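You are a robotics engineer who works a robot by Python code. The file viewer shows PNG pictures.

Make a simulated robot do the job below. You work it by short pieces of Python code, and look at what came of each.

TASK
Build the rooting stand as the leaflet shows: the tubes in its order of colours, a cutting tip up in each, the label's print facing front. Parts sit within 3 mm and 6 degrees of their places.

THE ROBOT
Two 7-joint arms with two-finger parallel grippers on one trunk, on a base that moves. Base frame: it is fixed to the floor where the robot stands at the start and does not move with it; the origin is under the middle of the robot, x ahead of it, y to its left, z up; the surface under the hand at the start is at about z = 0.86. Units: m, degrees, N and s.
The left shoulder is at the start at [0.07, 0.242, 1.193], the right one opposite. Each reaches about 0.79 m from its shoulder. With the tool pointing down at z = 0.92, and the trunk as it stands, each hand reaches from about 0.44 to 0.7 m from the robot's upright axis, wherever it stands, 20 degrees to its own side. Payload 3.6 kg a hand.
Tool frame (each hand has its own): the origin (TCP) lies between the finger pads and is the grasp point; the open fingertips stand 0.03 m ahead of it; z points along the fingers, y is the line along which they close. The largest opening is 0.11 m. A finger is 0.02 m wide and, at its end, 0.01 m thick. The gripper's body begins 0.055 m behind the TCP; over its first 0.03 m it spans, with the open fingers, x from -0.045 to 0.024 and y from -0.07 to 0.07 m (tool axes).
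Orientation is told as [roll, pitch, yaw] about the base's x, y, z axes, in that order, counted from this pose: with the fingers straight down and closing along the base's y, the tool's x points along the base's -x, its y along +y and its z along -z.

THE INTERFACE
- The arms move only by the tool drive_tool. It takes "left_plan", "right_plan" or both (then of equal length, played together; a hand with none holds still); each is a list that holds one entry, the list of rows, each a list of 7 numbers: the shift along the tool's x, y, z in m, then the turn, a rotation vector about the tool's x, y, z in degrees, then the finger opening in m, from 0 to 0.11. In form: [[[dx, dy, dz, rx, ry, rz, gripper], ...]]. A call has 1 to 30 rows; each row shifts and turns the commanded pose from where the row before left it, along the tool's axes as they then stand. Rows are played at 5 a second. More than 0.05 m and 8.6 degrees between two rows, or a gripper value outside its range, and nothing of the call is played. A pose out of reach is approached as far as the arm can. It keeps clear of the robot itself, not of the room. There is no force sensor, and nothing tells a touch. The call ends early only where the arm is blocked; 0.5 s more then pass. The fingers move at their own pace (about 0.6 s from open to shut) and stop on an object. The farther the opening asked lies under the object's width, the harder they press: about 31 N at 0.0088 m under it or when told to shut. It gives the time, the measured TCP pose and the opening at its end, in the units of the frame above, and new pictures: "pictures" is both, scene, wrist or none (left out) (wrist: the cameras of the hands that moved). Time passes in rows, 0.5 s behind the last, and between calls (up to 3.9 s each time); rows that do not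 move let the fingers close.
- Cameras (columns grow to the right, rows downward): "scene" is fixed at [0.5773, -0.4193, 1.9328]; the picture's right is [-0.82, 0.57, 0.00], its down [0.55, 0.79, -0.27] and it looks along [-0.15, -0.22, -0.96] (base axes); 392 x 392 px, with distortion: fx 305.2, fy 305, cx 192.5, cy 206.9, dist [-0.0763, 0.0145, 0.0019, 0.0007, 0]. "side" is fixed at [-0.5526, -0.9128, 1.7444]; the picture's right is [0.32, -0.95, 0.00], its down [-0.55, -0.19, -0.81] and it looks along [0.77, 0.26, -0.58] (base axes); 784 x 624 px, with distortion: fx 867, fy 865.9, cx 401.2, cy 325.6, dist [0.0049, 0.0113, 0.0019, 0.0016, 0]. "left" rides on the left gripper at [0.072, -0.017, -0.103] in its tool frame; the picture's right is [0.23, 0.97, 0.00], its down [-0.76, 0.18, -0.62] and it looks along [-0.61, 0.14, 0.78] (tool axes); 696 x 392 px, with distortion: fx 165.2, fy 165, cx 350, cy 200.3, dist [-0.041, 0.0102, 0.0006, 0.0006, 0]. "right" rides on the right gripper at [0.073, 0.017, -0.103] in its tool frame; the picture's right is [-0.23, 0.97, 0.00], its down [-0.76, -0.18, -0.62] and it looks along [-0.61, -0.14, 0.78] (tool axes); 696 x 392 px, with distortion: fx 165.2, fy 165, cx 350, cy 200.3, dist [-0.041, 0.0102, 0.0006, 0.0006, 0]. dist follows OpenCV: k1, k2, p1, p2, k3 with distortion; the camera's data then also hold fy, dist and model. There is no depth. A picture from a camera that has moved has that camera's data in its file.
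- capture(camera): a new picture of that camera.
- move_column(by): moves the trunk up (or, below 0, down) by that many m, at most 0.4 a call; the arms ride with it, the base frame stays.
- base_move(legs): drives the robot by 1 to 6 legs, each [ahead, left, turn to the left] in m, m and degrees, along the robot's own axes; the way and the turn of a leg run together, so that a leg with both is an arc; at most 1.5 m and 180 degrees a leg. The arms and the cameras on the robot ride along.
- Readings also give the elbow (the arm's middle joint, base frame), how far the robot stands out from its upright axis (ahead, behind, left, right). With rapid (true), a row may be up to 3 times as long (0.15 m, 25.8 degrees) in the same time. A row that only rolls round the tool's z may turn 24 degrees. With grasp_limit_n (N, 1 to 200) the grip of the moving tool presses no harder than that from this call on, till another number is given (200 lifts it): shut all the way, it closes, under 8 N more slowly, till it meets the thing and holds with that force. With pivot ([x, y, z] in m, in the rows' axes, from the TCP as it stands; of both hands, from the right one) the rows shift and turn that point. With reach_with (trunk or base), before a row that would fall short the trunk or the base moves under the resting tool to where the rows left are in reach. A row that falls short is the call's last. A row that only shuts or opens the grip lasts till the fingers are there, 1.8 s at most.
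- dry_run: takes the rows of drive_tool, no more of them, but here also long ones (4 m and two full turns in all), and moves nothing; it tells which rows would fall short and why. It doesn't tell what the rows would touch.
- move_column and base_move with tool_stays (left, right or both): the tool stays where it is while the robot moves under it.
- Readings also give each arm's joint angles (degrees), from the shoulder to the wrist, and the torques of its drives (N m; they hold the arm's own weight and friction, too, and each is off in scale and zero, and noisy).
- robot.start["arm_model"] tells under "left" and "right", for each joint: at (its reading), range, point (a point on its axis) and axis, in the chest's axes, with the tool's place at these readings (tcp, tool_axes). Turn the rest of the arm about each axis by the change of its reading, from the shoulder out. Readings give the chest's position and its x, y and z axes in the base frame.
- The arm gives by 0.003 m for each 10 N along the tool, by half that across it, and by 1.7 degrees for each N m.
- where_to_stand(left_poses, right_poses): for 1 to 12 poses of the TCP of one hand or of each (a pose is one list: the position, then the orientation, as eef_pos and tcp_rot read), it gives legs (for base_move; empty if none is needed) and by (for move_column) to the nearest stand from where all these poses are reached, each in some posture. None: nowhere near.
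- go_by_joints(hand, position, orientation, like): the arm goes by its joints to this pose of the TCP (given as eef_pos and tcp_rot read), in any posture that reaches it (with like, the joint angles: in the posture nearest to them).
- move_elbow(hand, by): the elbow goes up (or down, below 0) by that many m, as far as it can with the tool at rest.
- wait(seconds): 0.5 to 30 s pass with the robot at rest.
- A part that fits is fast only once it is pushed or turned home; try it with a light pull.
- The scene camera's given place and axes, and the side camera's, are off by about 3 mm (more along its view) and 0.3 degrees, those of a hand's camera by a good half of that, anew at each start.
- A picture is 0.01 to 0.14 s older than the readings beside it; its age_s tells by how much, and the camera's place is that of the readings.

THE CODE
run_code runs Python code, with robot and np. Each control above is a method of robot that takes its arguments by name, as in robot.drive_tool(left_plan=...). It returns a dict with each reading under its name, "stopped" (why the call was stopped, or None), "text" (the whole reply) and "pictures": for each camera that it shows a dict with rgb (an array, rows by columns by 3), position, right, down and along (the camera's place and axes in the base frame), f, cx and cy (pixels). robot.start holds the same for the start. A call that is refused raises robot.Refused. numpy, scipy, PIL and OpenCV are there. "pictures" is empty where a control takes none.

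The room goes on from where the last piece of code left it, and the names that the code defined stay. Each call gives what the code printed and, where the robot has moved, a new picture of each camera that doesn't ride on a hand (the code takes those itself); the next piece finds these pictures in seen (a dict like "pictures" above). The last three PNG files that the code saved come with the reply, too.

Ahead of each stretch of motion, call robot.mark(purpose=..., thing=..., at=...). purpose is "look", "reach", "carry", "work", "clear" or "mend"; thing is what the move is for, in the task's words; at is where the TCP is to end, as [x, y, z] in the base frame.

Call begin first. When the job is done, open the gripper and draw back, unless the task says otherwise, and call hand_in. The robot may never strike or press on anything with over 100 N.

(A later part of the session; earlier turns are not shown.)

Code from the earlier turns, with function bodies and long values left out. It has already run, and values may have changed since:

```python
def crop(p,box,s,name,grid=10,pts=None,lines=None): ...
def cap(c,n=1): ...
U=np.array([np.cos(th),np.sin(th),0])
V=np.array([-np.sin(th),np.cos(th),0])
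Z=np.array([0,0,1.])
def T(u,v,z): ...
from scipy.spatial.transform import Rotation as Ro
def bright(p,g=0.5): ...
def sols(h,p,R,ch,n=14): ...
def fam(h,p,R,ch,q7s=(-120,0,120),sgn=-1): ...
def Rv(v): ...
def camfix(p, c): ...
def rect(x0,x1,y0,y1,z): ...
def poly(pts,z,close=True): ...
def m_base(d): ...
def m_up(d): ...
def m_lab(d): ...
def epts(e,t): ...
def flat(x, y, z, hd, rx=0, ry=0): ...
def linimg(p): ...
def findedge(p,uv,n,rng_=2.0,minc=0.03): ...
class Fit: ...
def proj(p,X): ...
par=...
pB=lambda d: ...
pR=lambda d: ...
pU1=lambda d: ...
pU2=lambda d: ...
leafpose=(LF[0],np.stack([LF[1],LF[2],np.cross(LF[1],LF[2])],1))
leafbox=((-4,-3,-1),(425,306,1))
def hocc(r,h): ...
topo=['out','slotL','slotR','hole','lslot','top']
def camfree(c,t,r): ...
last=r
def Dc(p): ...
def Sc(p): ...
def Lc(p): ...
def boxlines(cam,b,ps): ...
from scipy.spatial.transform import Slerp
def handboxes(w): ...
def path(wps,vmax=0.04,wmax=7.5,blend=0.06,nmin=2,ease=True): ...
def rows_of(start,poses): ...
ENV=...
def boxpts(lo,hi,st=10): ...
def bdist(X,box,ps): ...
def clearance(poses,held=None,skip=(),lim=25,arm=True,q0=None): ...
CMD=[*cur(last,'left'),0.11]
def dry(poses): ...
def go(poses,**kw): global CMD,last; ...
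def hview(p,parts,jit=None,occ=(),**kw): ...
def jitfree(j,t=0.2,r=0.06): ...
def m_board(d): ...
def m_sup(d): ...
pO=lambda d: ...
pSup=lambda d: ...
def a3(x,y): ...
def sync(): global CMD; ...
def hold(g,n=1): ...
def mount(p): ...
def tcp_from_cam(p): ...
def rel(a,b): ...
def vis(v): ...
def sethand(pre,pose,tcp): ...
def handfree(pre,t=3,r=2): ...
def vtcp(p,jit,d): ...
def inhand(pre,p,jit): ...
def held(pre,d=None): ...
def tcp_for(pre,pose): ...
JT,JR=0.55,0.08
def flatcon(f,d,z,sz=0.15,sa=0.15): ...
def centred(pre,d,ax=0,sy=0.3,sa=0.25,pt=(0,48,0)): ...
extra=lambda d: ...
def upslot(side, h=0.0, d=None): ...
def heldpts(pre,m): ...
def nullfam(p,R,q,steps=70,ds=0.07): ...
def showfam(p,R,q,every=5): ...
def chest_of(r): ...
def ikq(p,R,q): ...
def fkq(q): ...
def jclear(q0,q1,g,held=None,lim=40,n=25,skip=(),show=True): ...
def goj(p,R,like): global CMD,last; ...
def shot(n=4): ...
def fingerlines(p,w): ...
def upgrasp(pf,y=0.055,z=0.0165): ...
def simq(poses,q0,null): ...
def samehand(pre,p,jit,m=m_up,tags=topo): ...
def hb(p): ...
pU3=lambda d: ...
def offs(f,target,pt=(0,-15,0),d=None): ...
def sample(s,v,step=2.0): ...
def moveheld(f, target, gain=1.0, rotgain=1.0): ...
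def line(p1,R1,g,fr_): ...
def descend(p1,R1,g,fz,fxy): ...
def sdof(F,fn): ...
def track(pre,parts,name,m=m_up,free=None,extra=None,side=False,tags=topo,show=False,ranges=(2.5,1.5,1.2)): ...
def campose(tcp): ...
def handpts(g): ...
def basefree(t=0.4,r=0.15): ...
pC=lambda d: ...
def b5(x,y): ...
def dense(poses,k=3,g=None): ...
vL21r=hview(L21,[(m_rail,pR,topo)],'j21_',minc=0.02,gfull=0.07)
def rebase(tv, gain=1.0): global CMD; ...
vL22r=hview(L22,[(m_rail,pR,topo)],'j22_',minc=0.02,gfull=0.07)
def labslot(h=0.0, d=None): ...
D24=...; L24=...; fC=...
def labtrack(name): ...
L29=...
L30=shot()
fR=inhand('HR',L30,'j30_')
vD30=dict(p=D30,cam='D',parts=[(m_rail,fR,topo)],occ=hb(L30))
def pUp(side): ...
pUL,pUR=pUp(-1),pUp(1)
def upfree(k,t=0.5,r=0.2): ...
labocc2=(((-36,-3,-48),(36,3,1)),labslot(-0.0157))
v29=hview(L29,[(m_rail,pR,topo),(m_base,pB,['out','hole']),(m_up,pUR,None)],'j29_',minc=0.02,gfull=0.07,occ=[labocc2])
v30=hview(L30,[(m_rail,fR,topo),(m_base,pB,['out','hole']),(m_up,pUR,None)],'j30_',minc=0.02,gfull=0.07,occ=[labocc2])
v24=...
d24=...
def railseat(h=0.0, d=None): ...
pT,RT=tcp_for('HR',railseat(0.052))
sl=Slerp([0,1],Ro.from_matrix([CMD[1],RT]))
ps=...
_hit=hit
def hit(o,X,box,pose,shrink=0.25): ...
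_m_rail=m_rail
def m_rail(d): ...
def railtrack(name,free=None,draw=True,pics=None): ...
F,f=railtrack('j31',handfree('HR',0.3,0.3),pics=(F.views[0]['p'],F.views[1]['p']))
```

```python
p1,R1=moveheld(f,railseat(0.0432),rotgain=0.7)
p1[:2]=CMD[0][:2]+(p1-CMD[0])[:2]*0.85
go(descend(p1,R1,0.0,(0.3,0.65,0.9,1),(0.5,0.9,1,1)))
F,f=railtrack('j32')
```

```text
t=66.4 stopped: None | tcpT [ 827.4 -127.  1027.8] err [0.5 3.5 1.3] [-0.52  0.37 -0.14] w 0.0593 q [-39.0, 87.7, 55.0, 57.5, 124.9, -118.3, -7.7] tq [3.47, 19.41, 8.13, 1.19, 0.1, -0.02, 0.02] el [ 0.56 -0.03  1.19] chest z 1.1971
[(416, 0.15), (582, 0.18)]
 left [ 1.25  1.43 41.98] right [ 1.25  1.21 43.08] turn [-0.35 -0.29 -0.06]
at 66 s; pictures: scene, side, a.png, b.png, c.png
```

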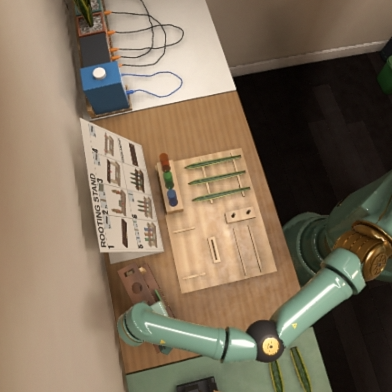

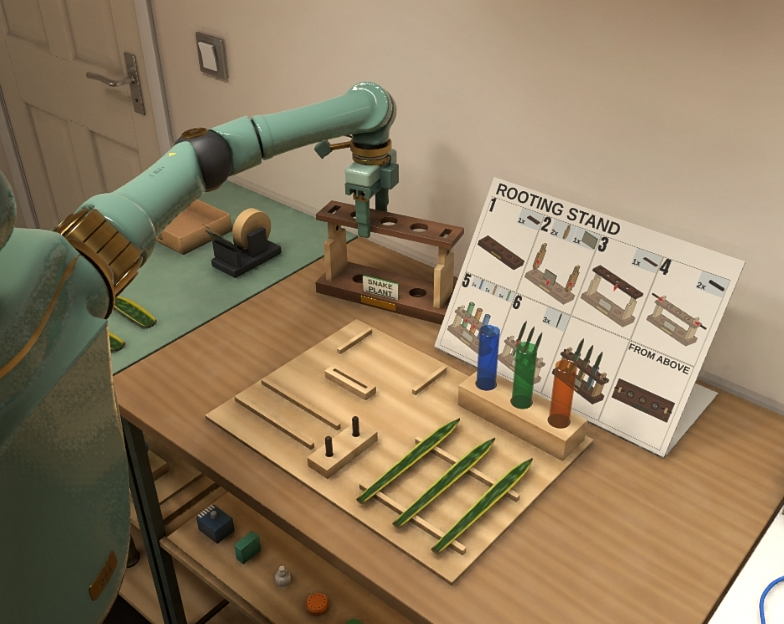

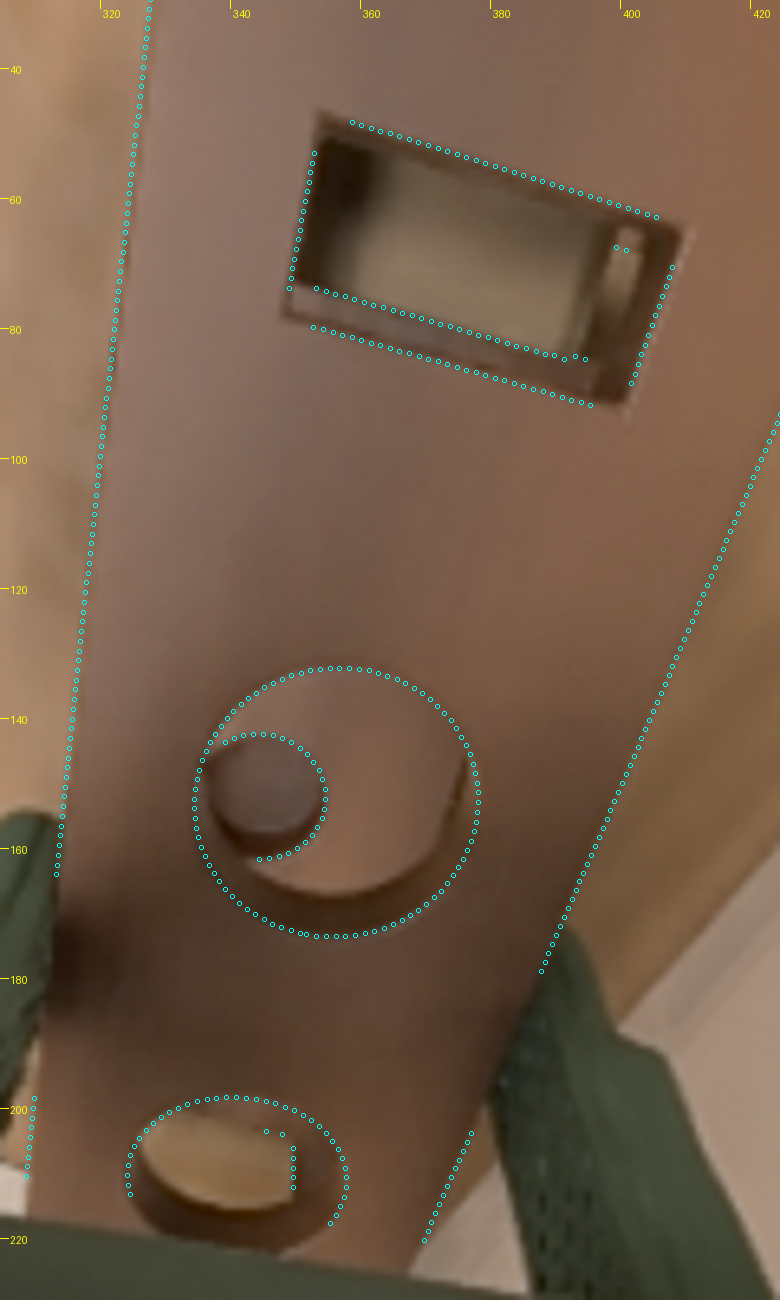

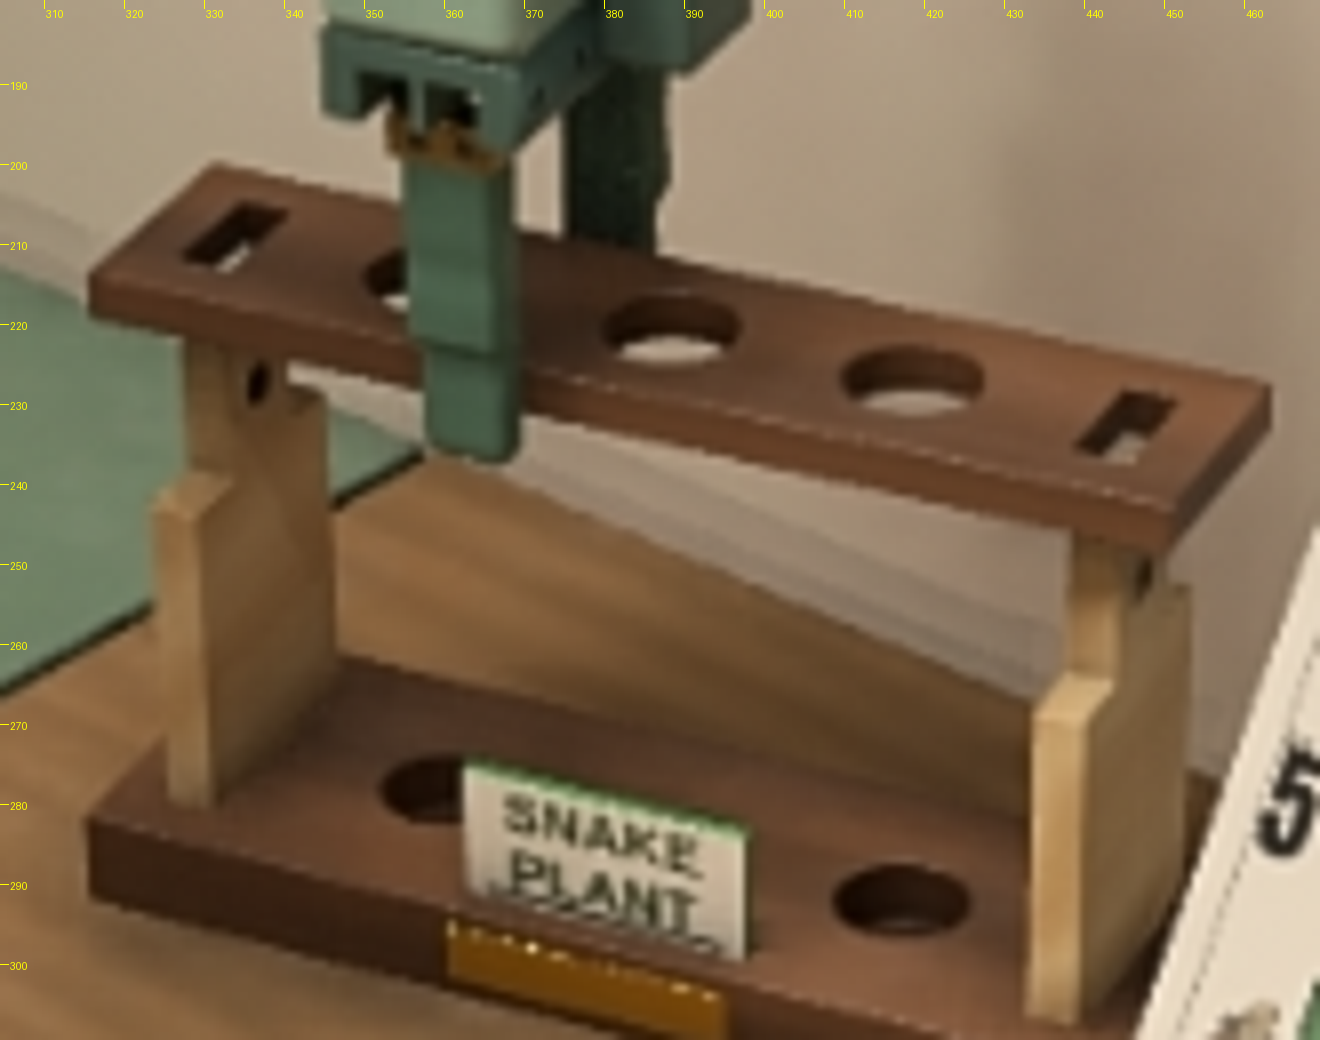

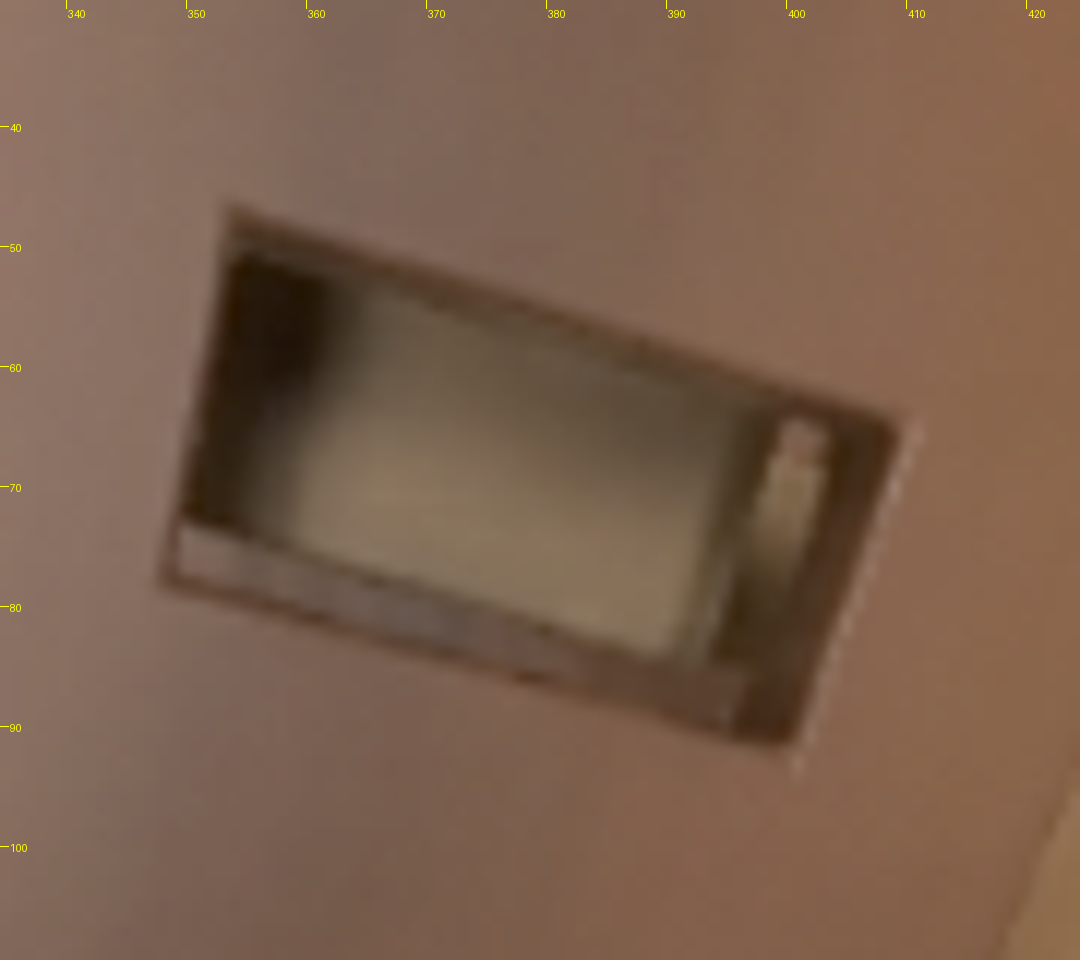

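```python
p1,R1=moveheld(f,railseat(0.0418),rotgain=0.0)
p1[:2]=CMD[0][:2]+(p1-CMD[0])[:2]*0.8
go(descend(p1,R1,0.0,(0.5,1),(0.7,1)))
F,f=railtrack('j33')
```

```text
t=67.1 stopped: None | tcpT [ 826.1 -125.7 1025.5] err [ 0.5  4.2 -0.3] [-0.4   0.3  -0.14] w 0.0593 q [-38.9, 87.3, 55.1, 58.2, 124.5, -118.4, -7.4] tq [3.88, 18.71, 8.07, 1.55, 0.13, 0.0, 0.05] el [ 0.56 -0.02  1.19] chest z 1.1971
[(387, 0.15), (584, 0.17)]
 left [-0.01  0.57 40.27] right [-0.01  0.11 41.22] turn [-0.29 -0.25 -0.12]
at 67 s; pictures: scene, side, a.png, b.png, c.png
```

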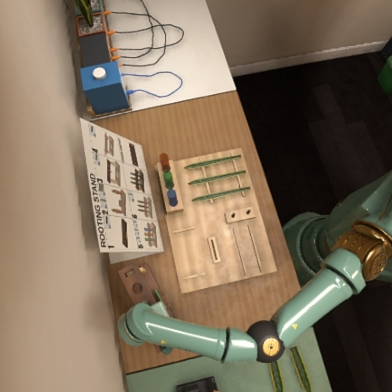

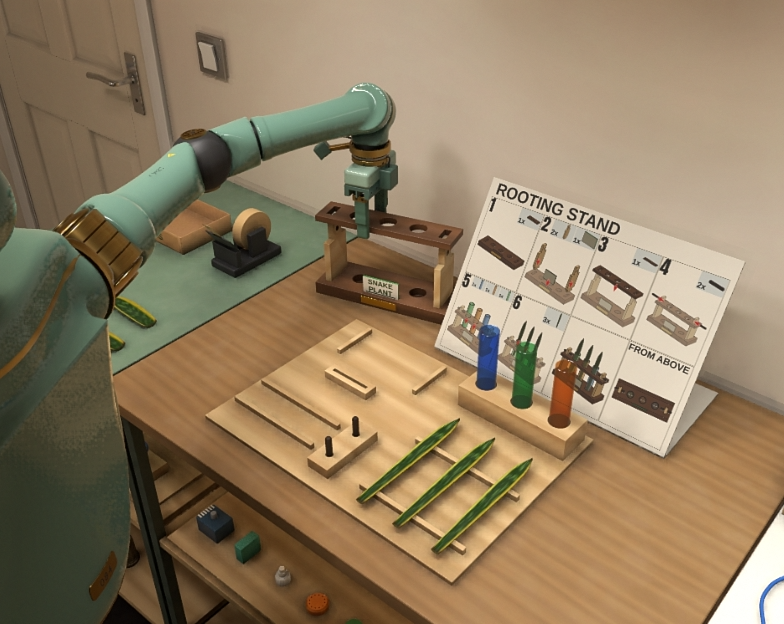

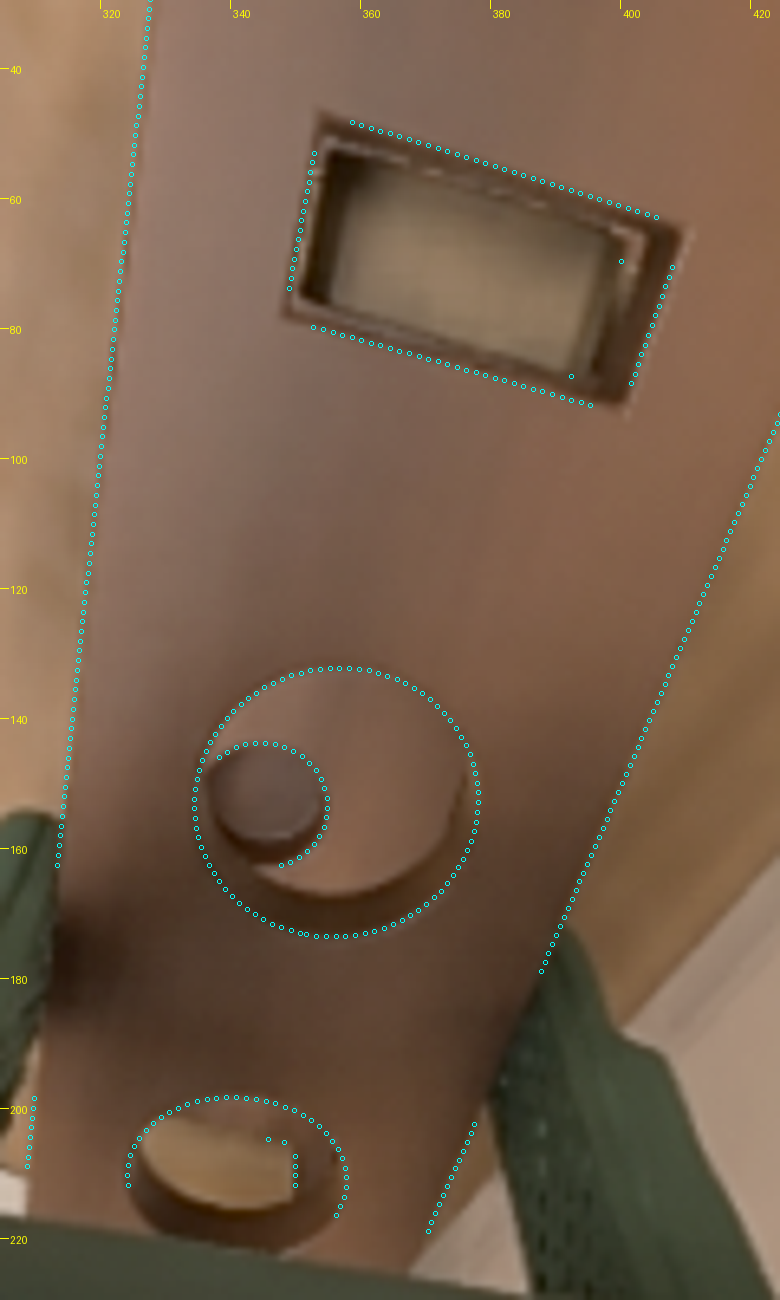

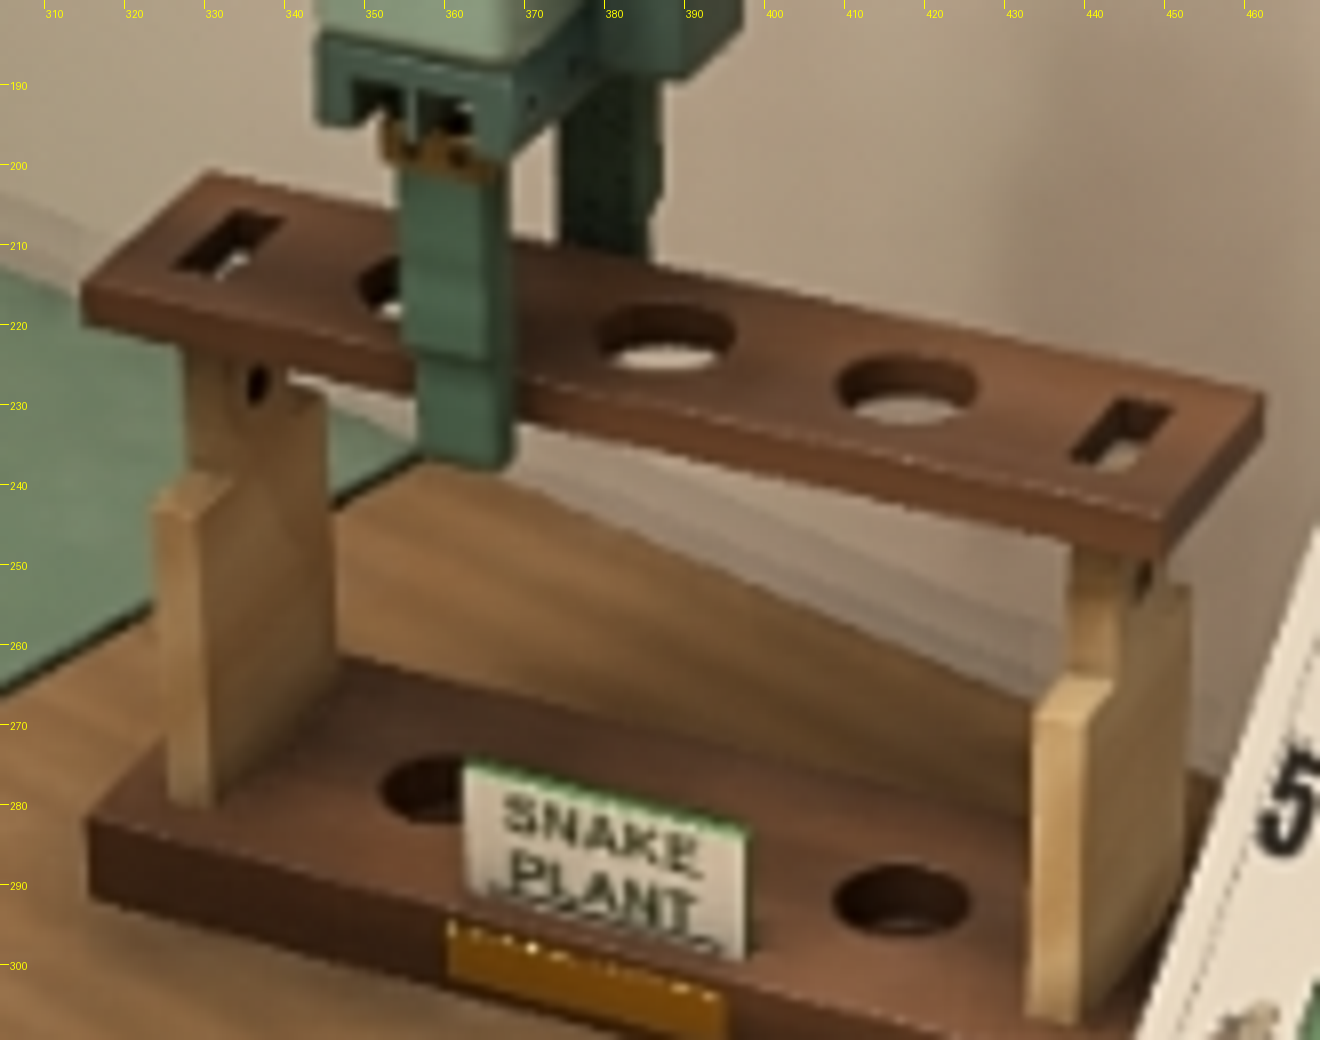

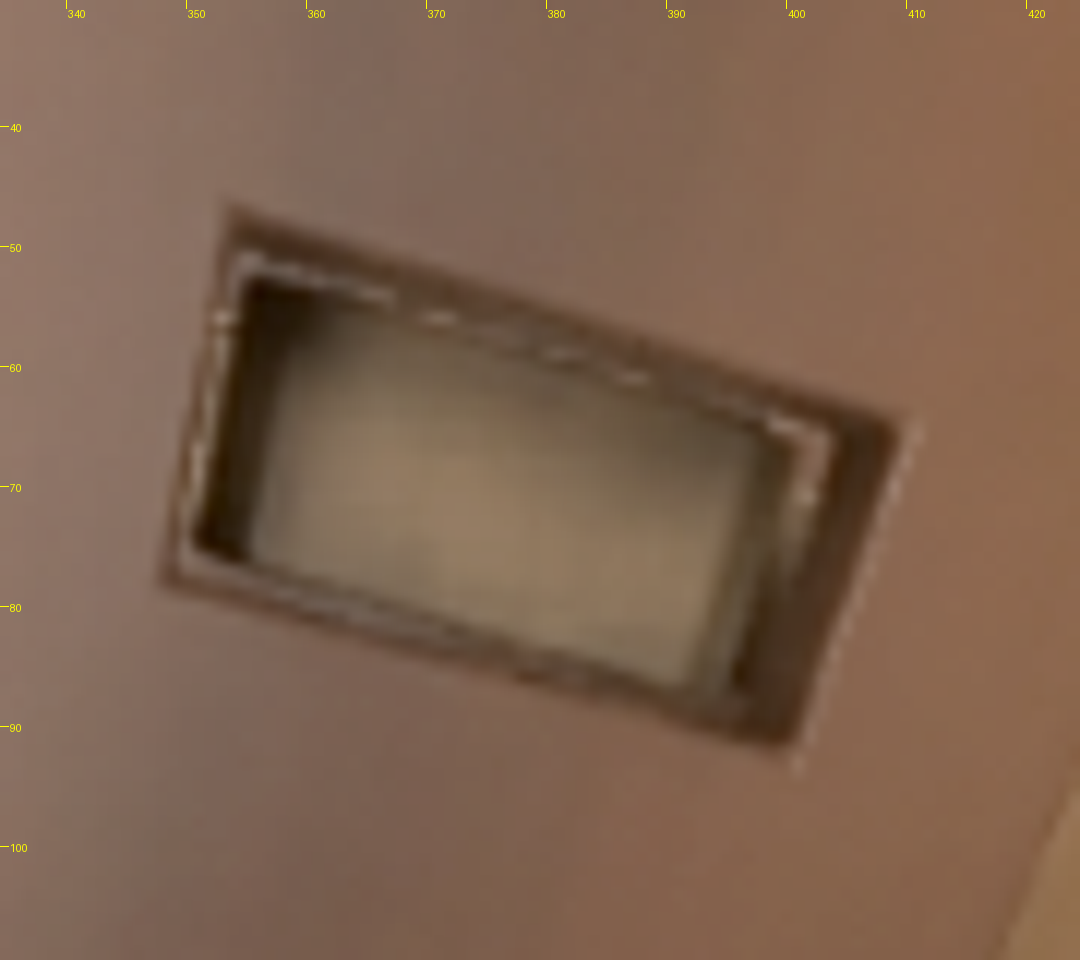

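```python
go(line(CMD[0]-0.007*Z,CMD[1],0.0,(0.3,0.7,1)))
F,f=railtrack('j34',{'HRb':(None,1),'HRz':(None,0.3)})
```

```text
t=68.1 stopped: None | tcpT [ 828.3 -125.8 1018.5] err [ 2.7  4.1 -0.3] [0.01 0.32 0.36] w 0.0593 q [-39.6, 87.5, 53.8, 57.9, 124.1, -116.2, -8.1] tq [3.64, 18.74, 8.19, 1.37, -0.04, -0.07, 0.09] el [ 0.56 -0.02  1.19] chest z 1.1971
j34_0=0.82(0.26) j34_1=-0.65(0.15) j34_2=-0.49(0.12) j34_3=-0.07(0.05) j34_4=0.08(0.06) j34_5=0.01(0.06) HRb=-0.01(0.06) HRz=9.91(0.12)
views: [(458, 0.19), (587, 0.19)]
[(458, 0.19), (587, 0.19)]
 left [ 0.31  0.62 33.71] right [ 0.3   1.98 32.97] turn [-0.02  0.2   0.36]
at 68 s; pictures: scene, side, a.png, b.png, c.png
```

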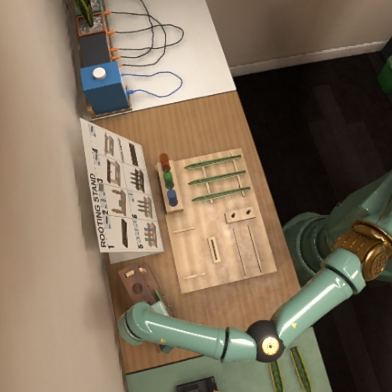

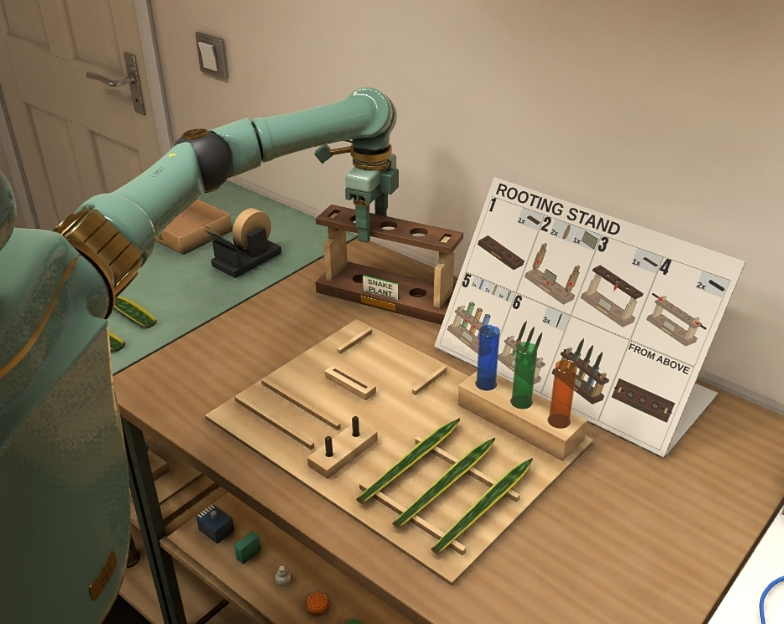

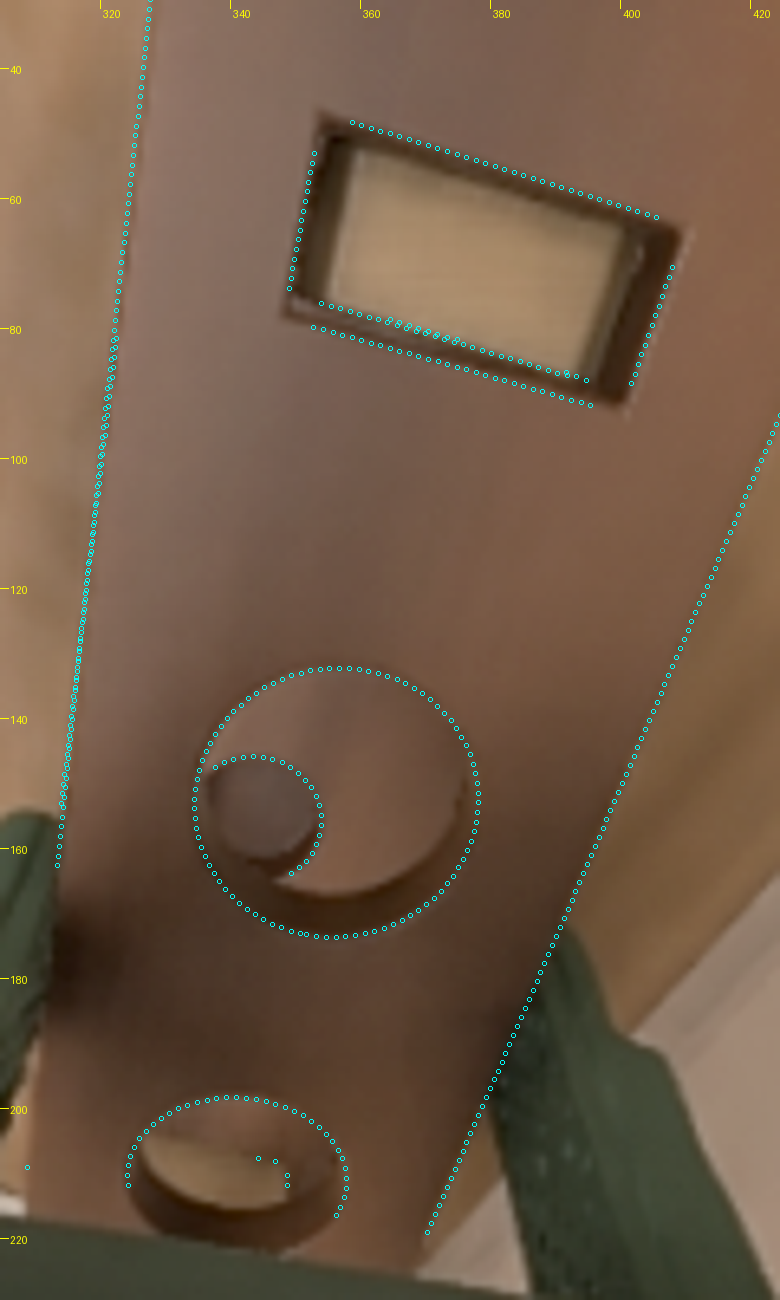

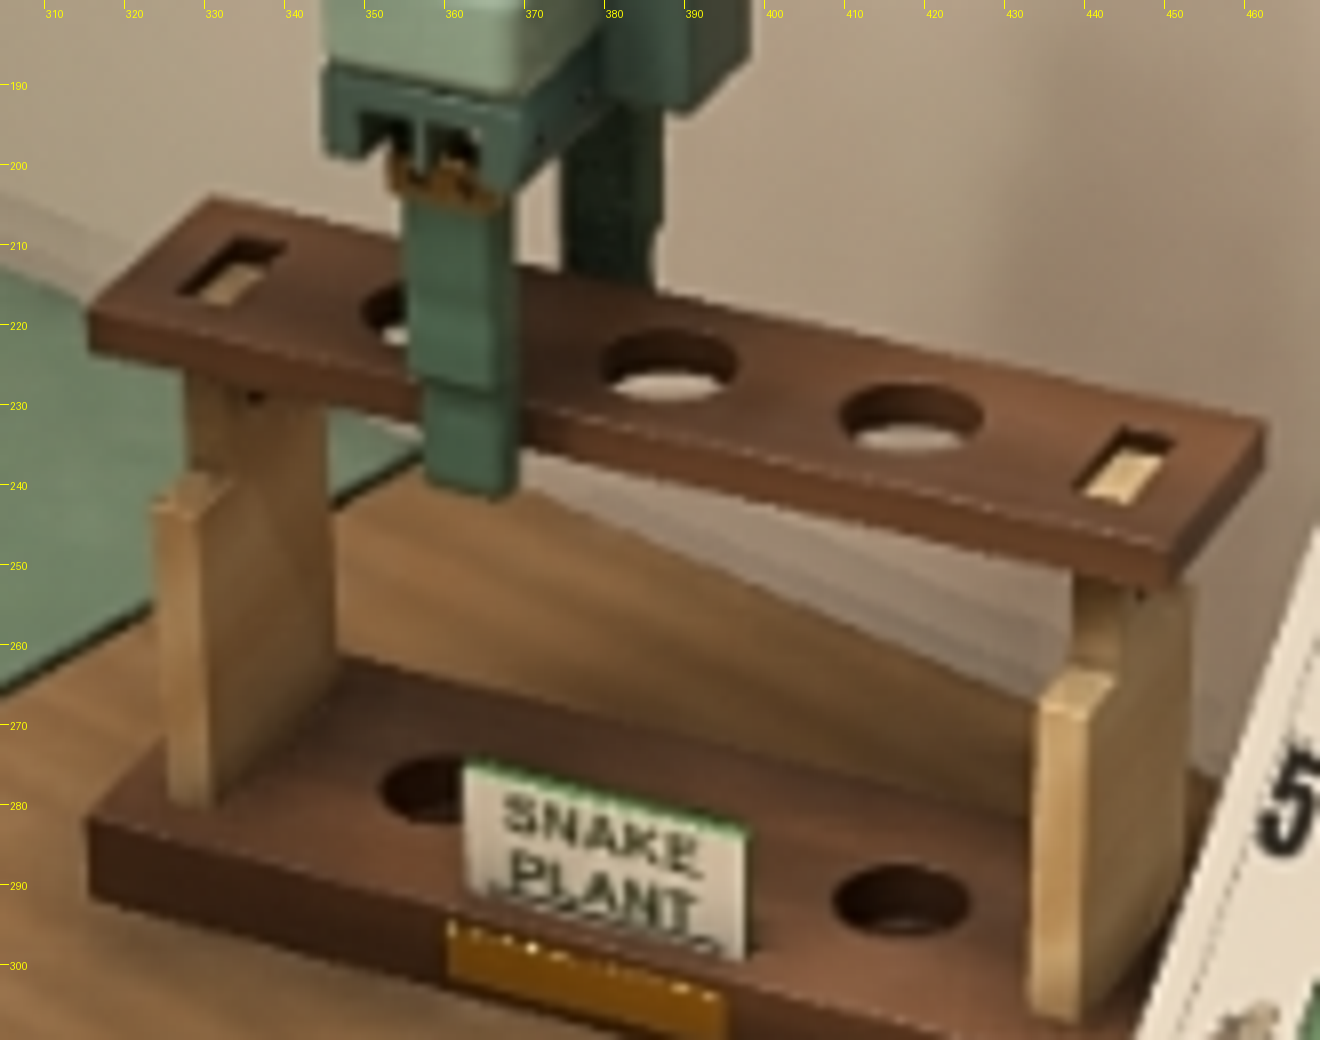

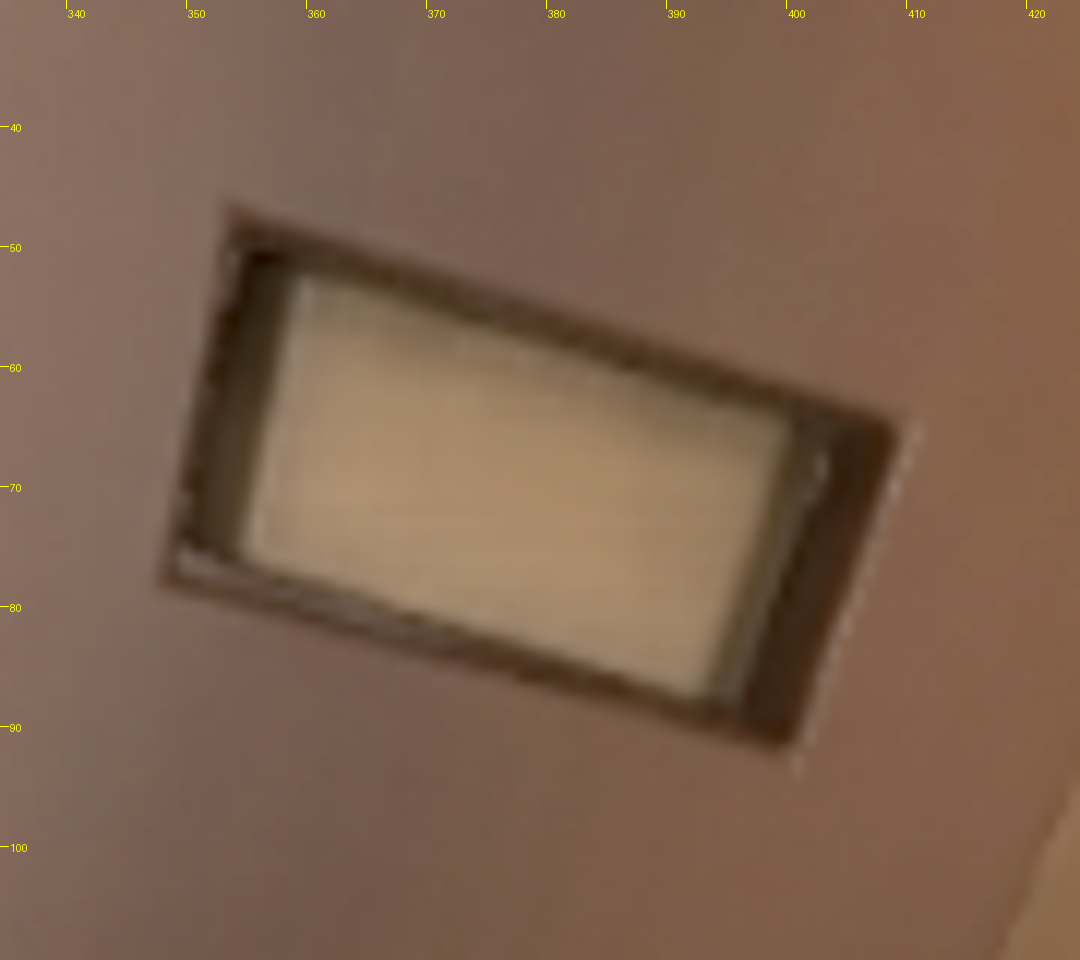

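```python
import inspect
print(CMD)
tg=railseat(0);print(' left',offs(f,tg,pt=(-108,0,-12))[0].round(2),'right',offs(f,tg,pt=(108,0,-12))[0].round(2),'turn',offs(f,tg)[1].round(2))
```

```text
[array([ 0.7169, -0.4297,  1.0188]), array([[ 0.1004,  0.9949,  0.    ],
       [ 0.9949, -0.1004, -0.0001],
       [-0.0001,  0.    , -1.    ]]), 0.0]
 left [ 0.31  0.62 33.71] right [ 0.3   1.98 32.97] turn [-0.02  0.2   0.36]
at 68 s; pictures: none, as the robot has not moved
```

```python
p1,R1=moveheld(f,railseat(-0.0018),rotgain=0.75)
d_=p1-CMD[0];p1=CMD[0]+d_*np.array([0.8,0.8,1])
print((pB(par)[1].T@(p1-CMD[0])*1e3).round(2))
ps=descend(p1,R1,0.0,[0.1,0.35,0.62,0.83,0.95,1.0],[0.5,0.9,1,1,1,1])
tq0=last['left_joint torques'];print(tq0)
robot.mark(purpose='work',thing='top rail',at=[float(x) for x in p1])
go(ps)
F,f=railtrack('j35')
```

```text
[ -0.31  -0.94 -35.22]
[3.64, 18.74, 8.19, 1.37, -0.04, -0.07, 0.09]
t=69.7 stopped: None | tcpT [ 825.7 -125.3  985.6] err [1.  4.5 2. ] [ 0.04  0.03 -0.16] w 0.0593 q [-41.1, 86.4, 49.1, 59.1, 122.6, -107.8, -12.5] tq [2.73, 16.31, 6.49, 1.12, 0.34, 0.3, 0.1] el [ 0.55 -0.02  1.18] chest z 1.1972
[(453, 0.18), (571, 0.19)]
 left [-0.7  -0.61  0.28] right [-0.7  -1.59  0.36] turn [-0.03 -0.02 -0.26]
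at 70 s; pictures: scene, side, a.png, b.png, c.png
```

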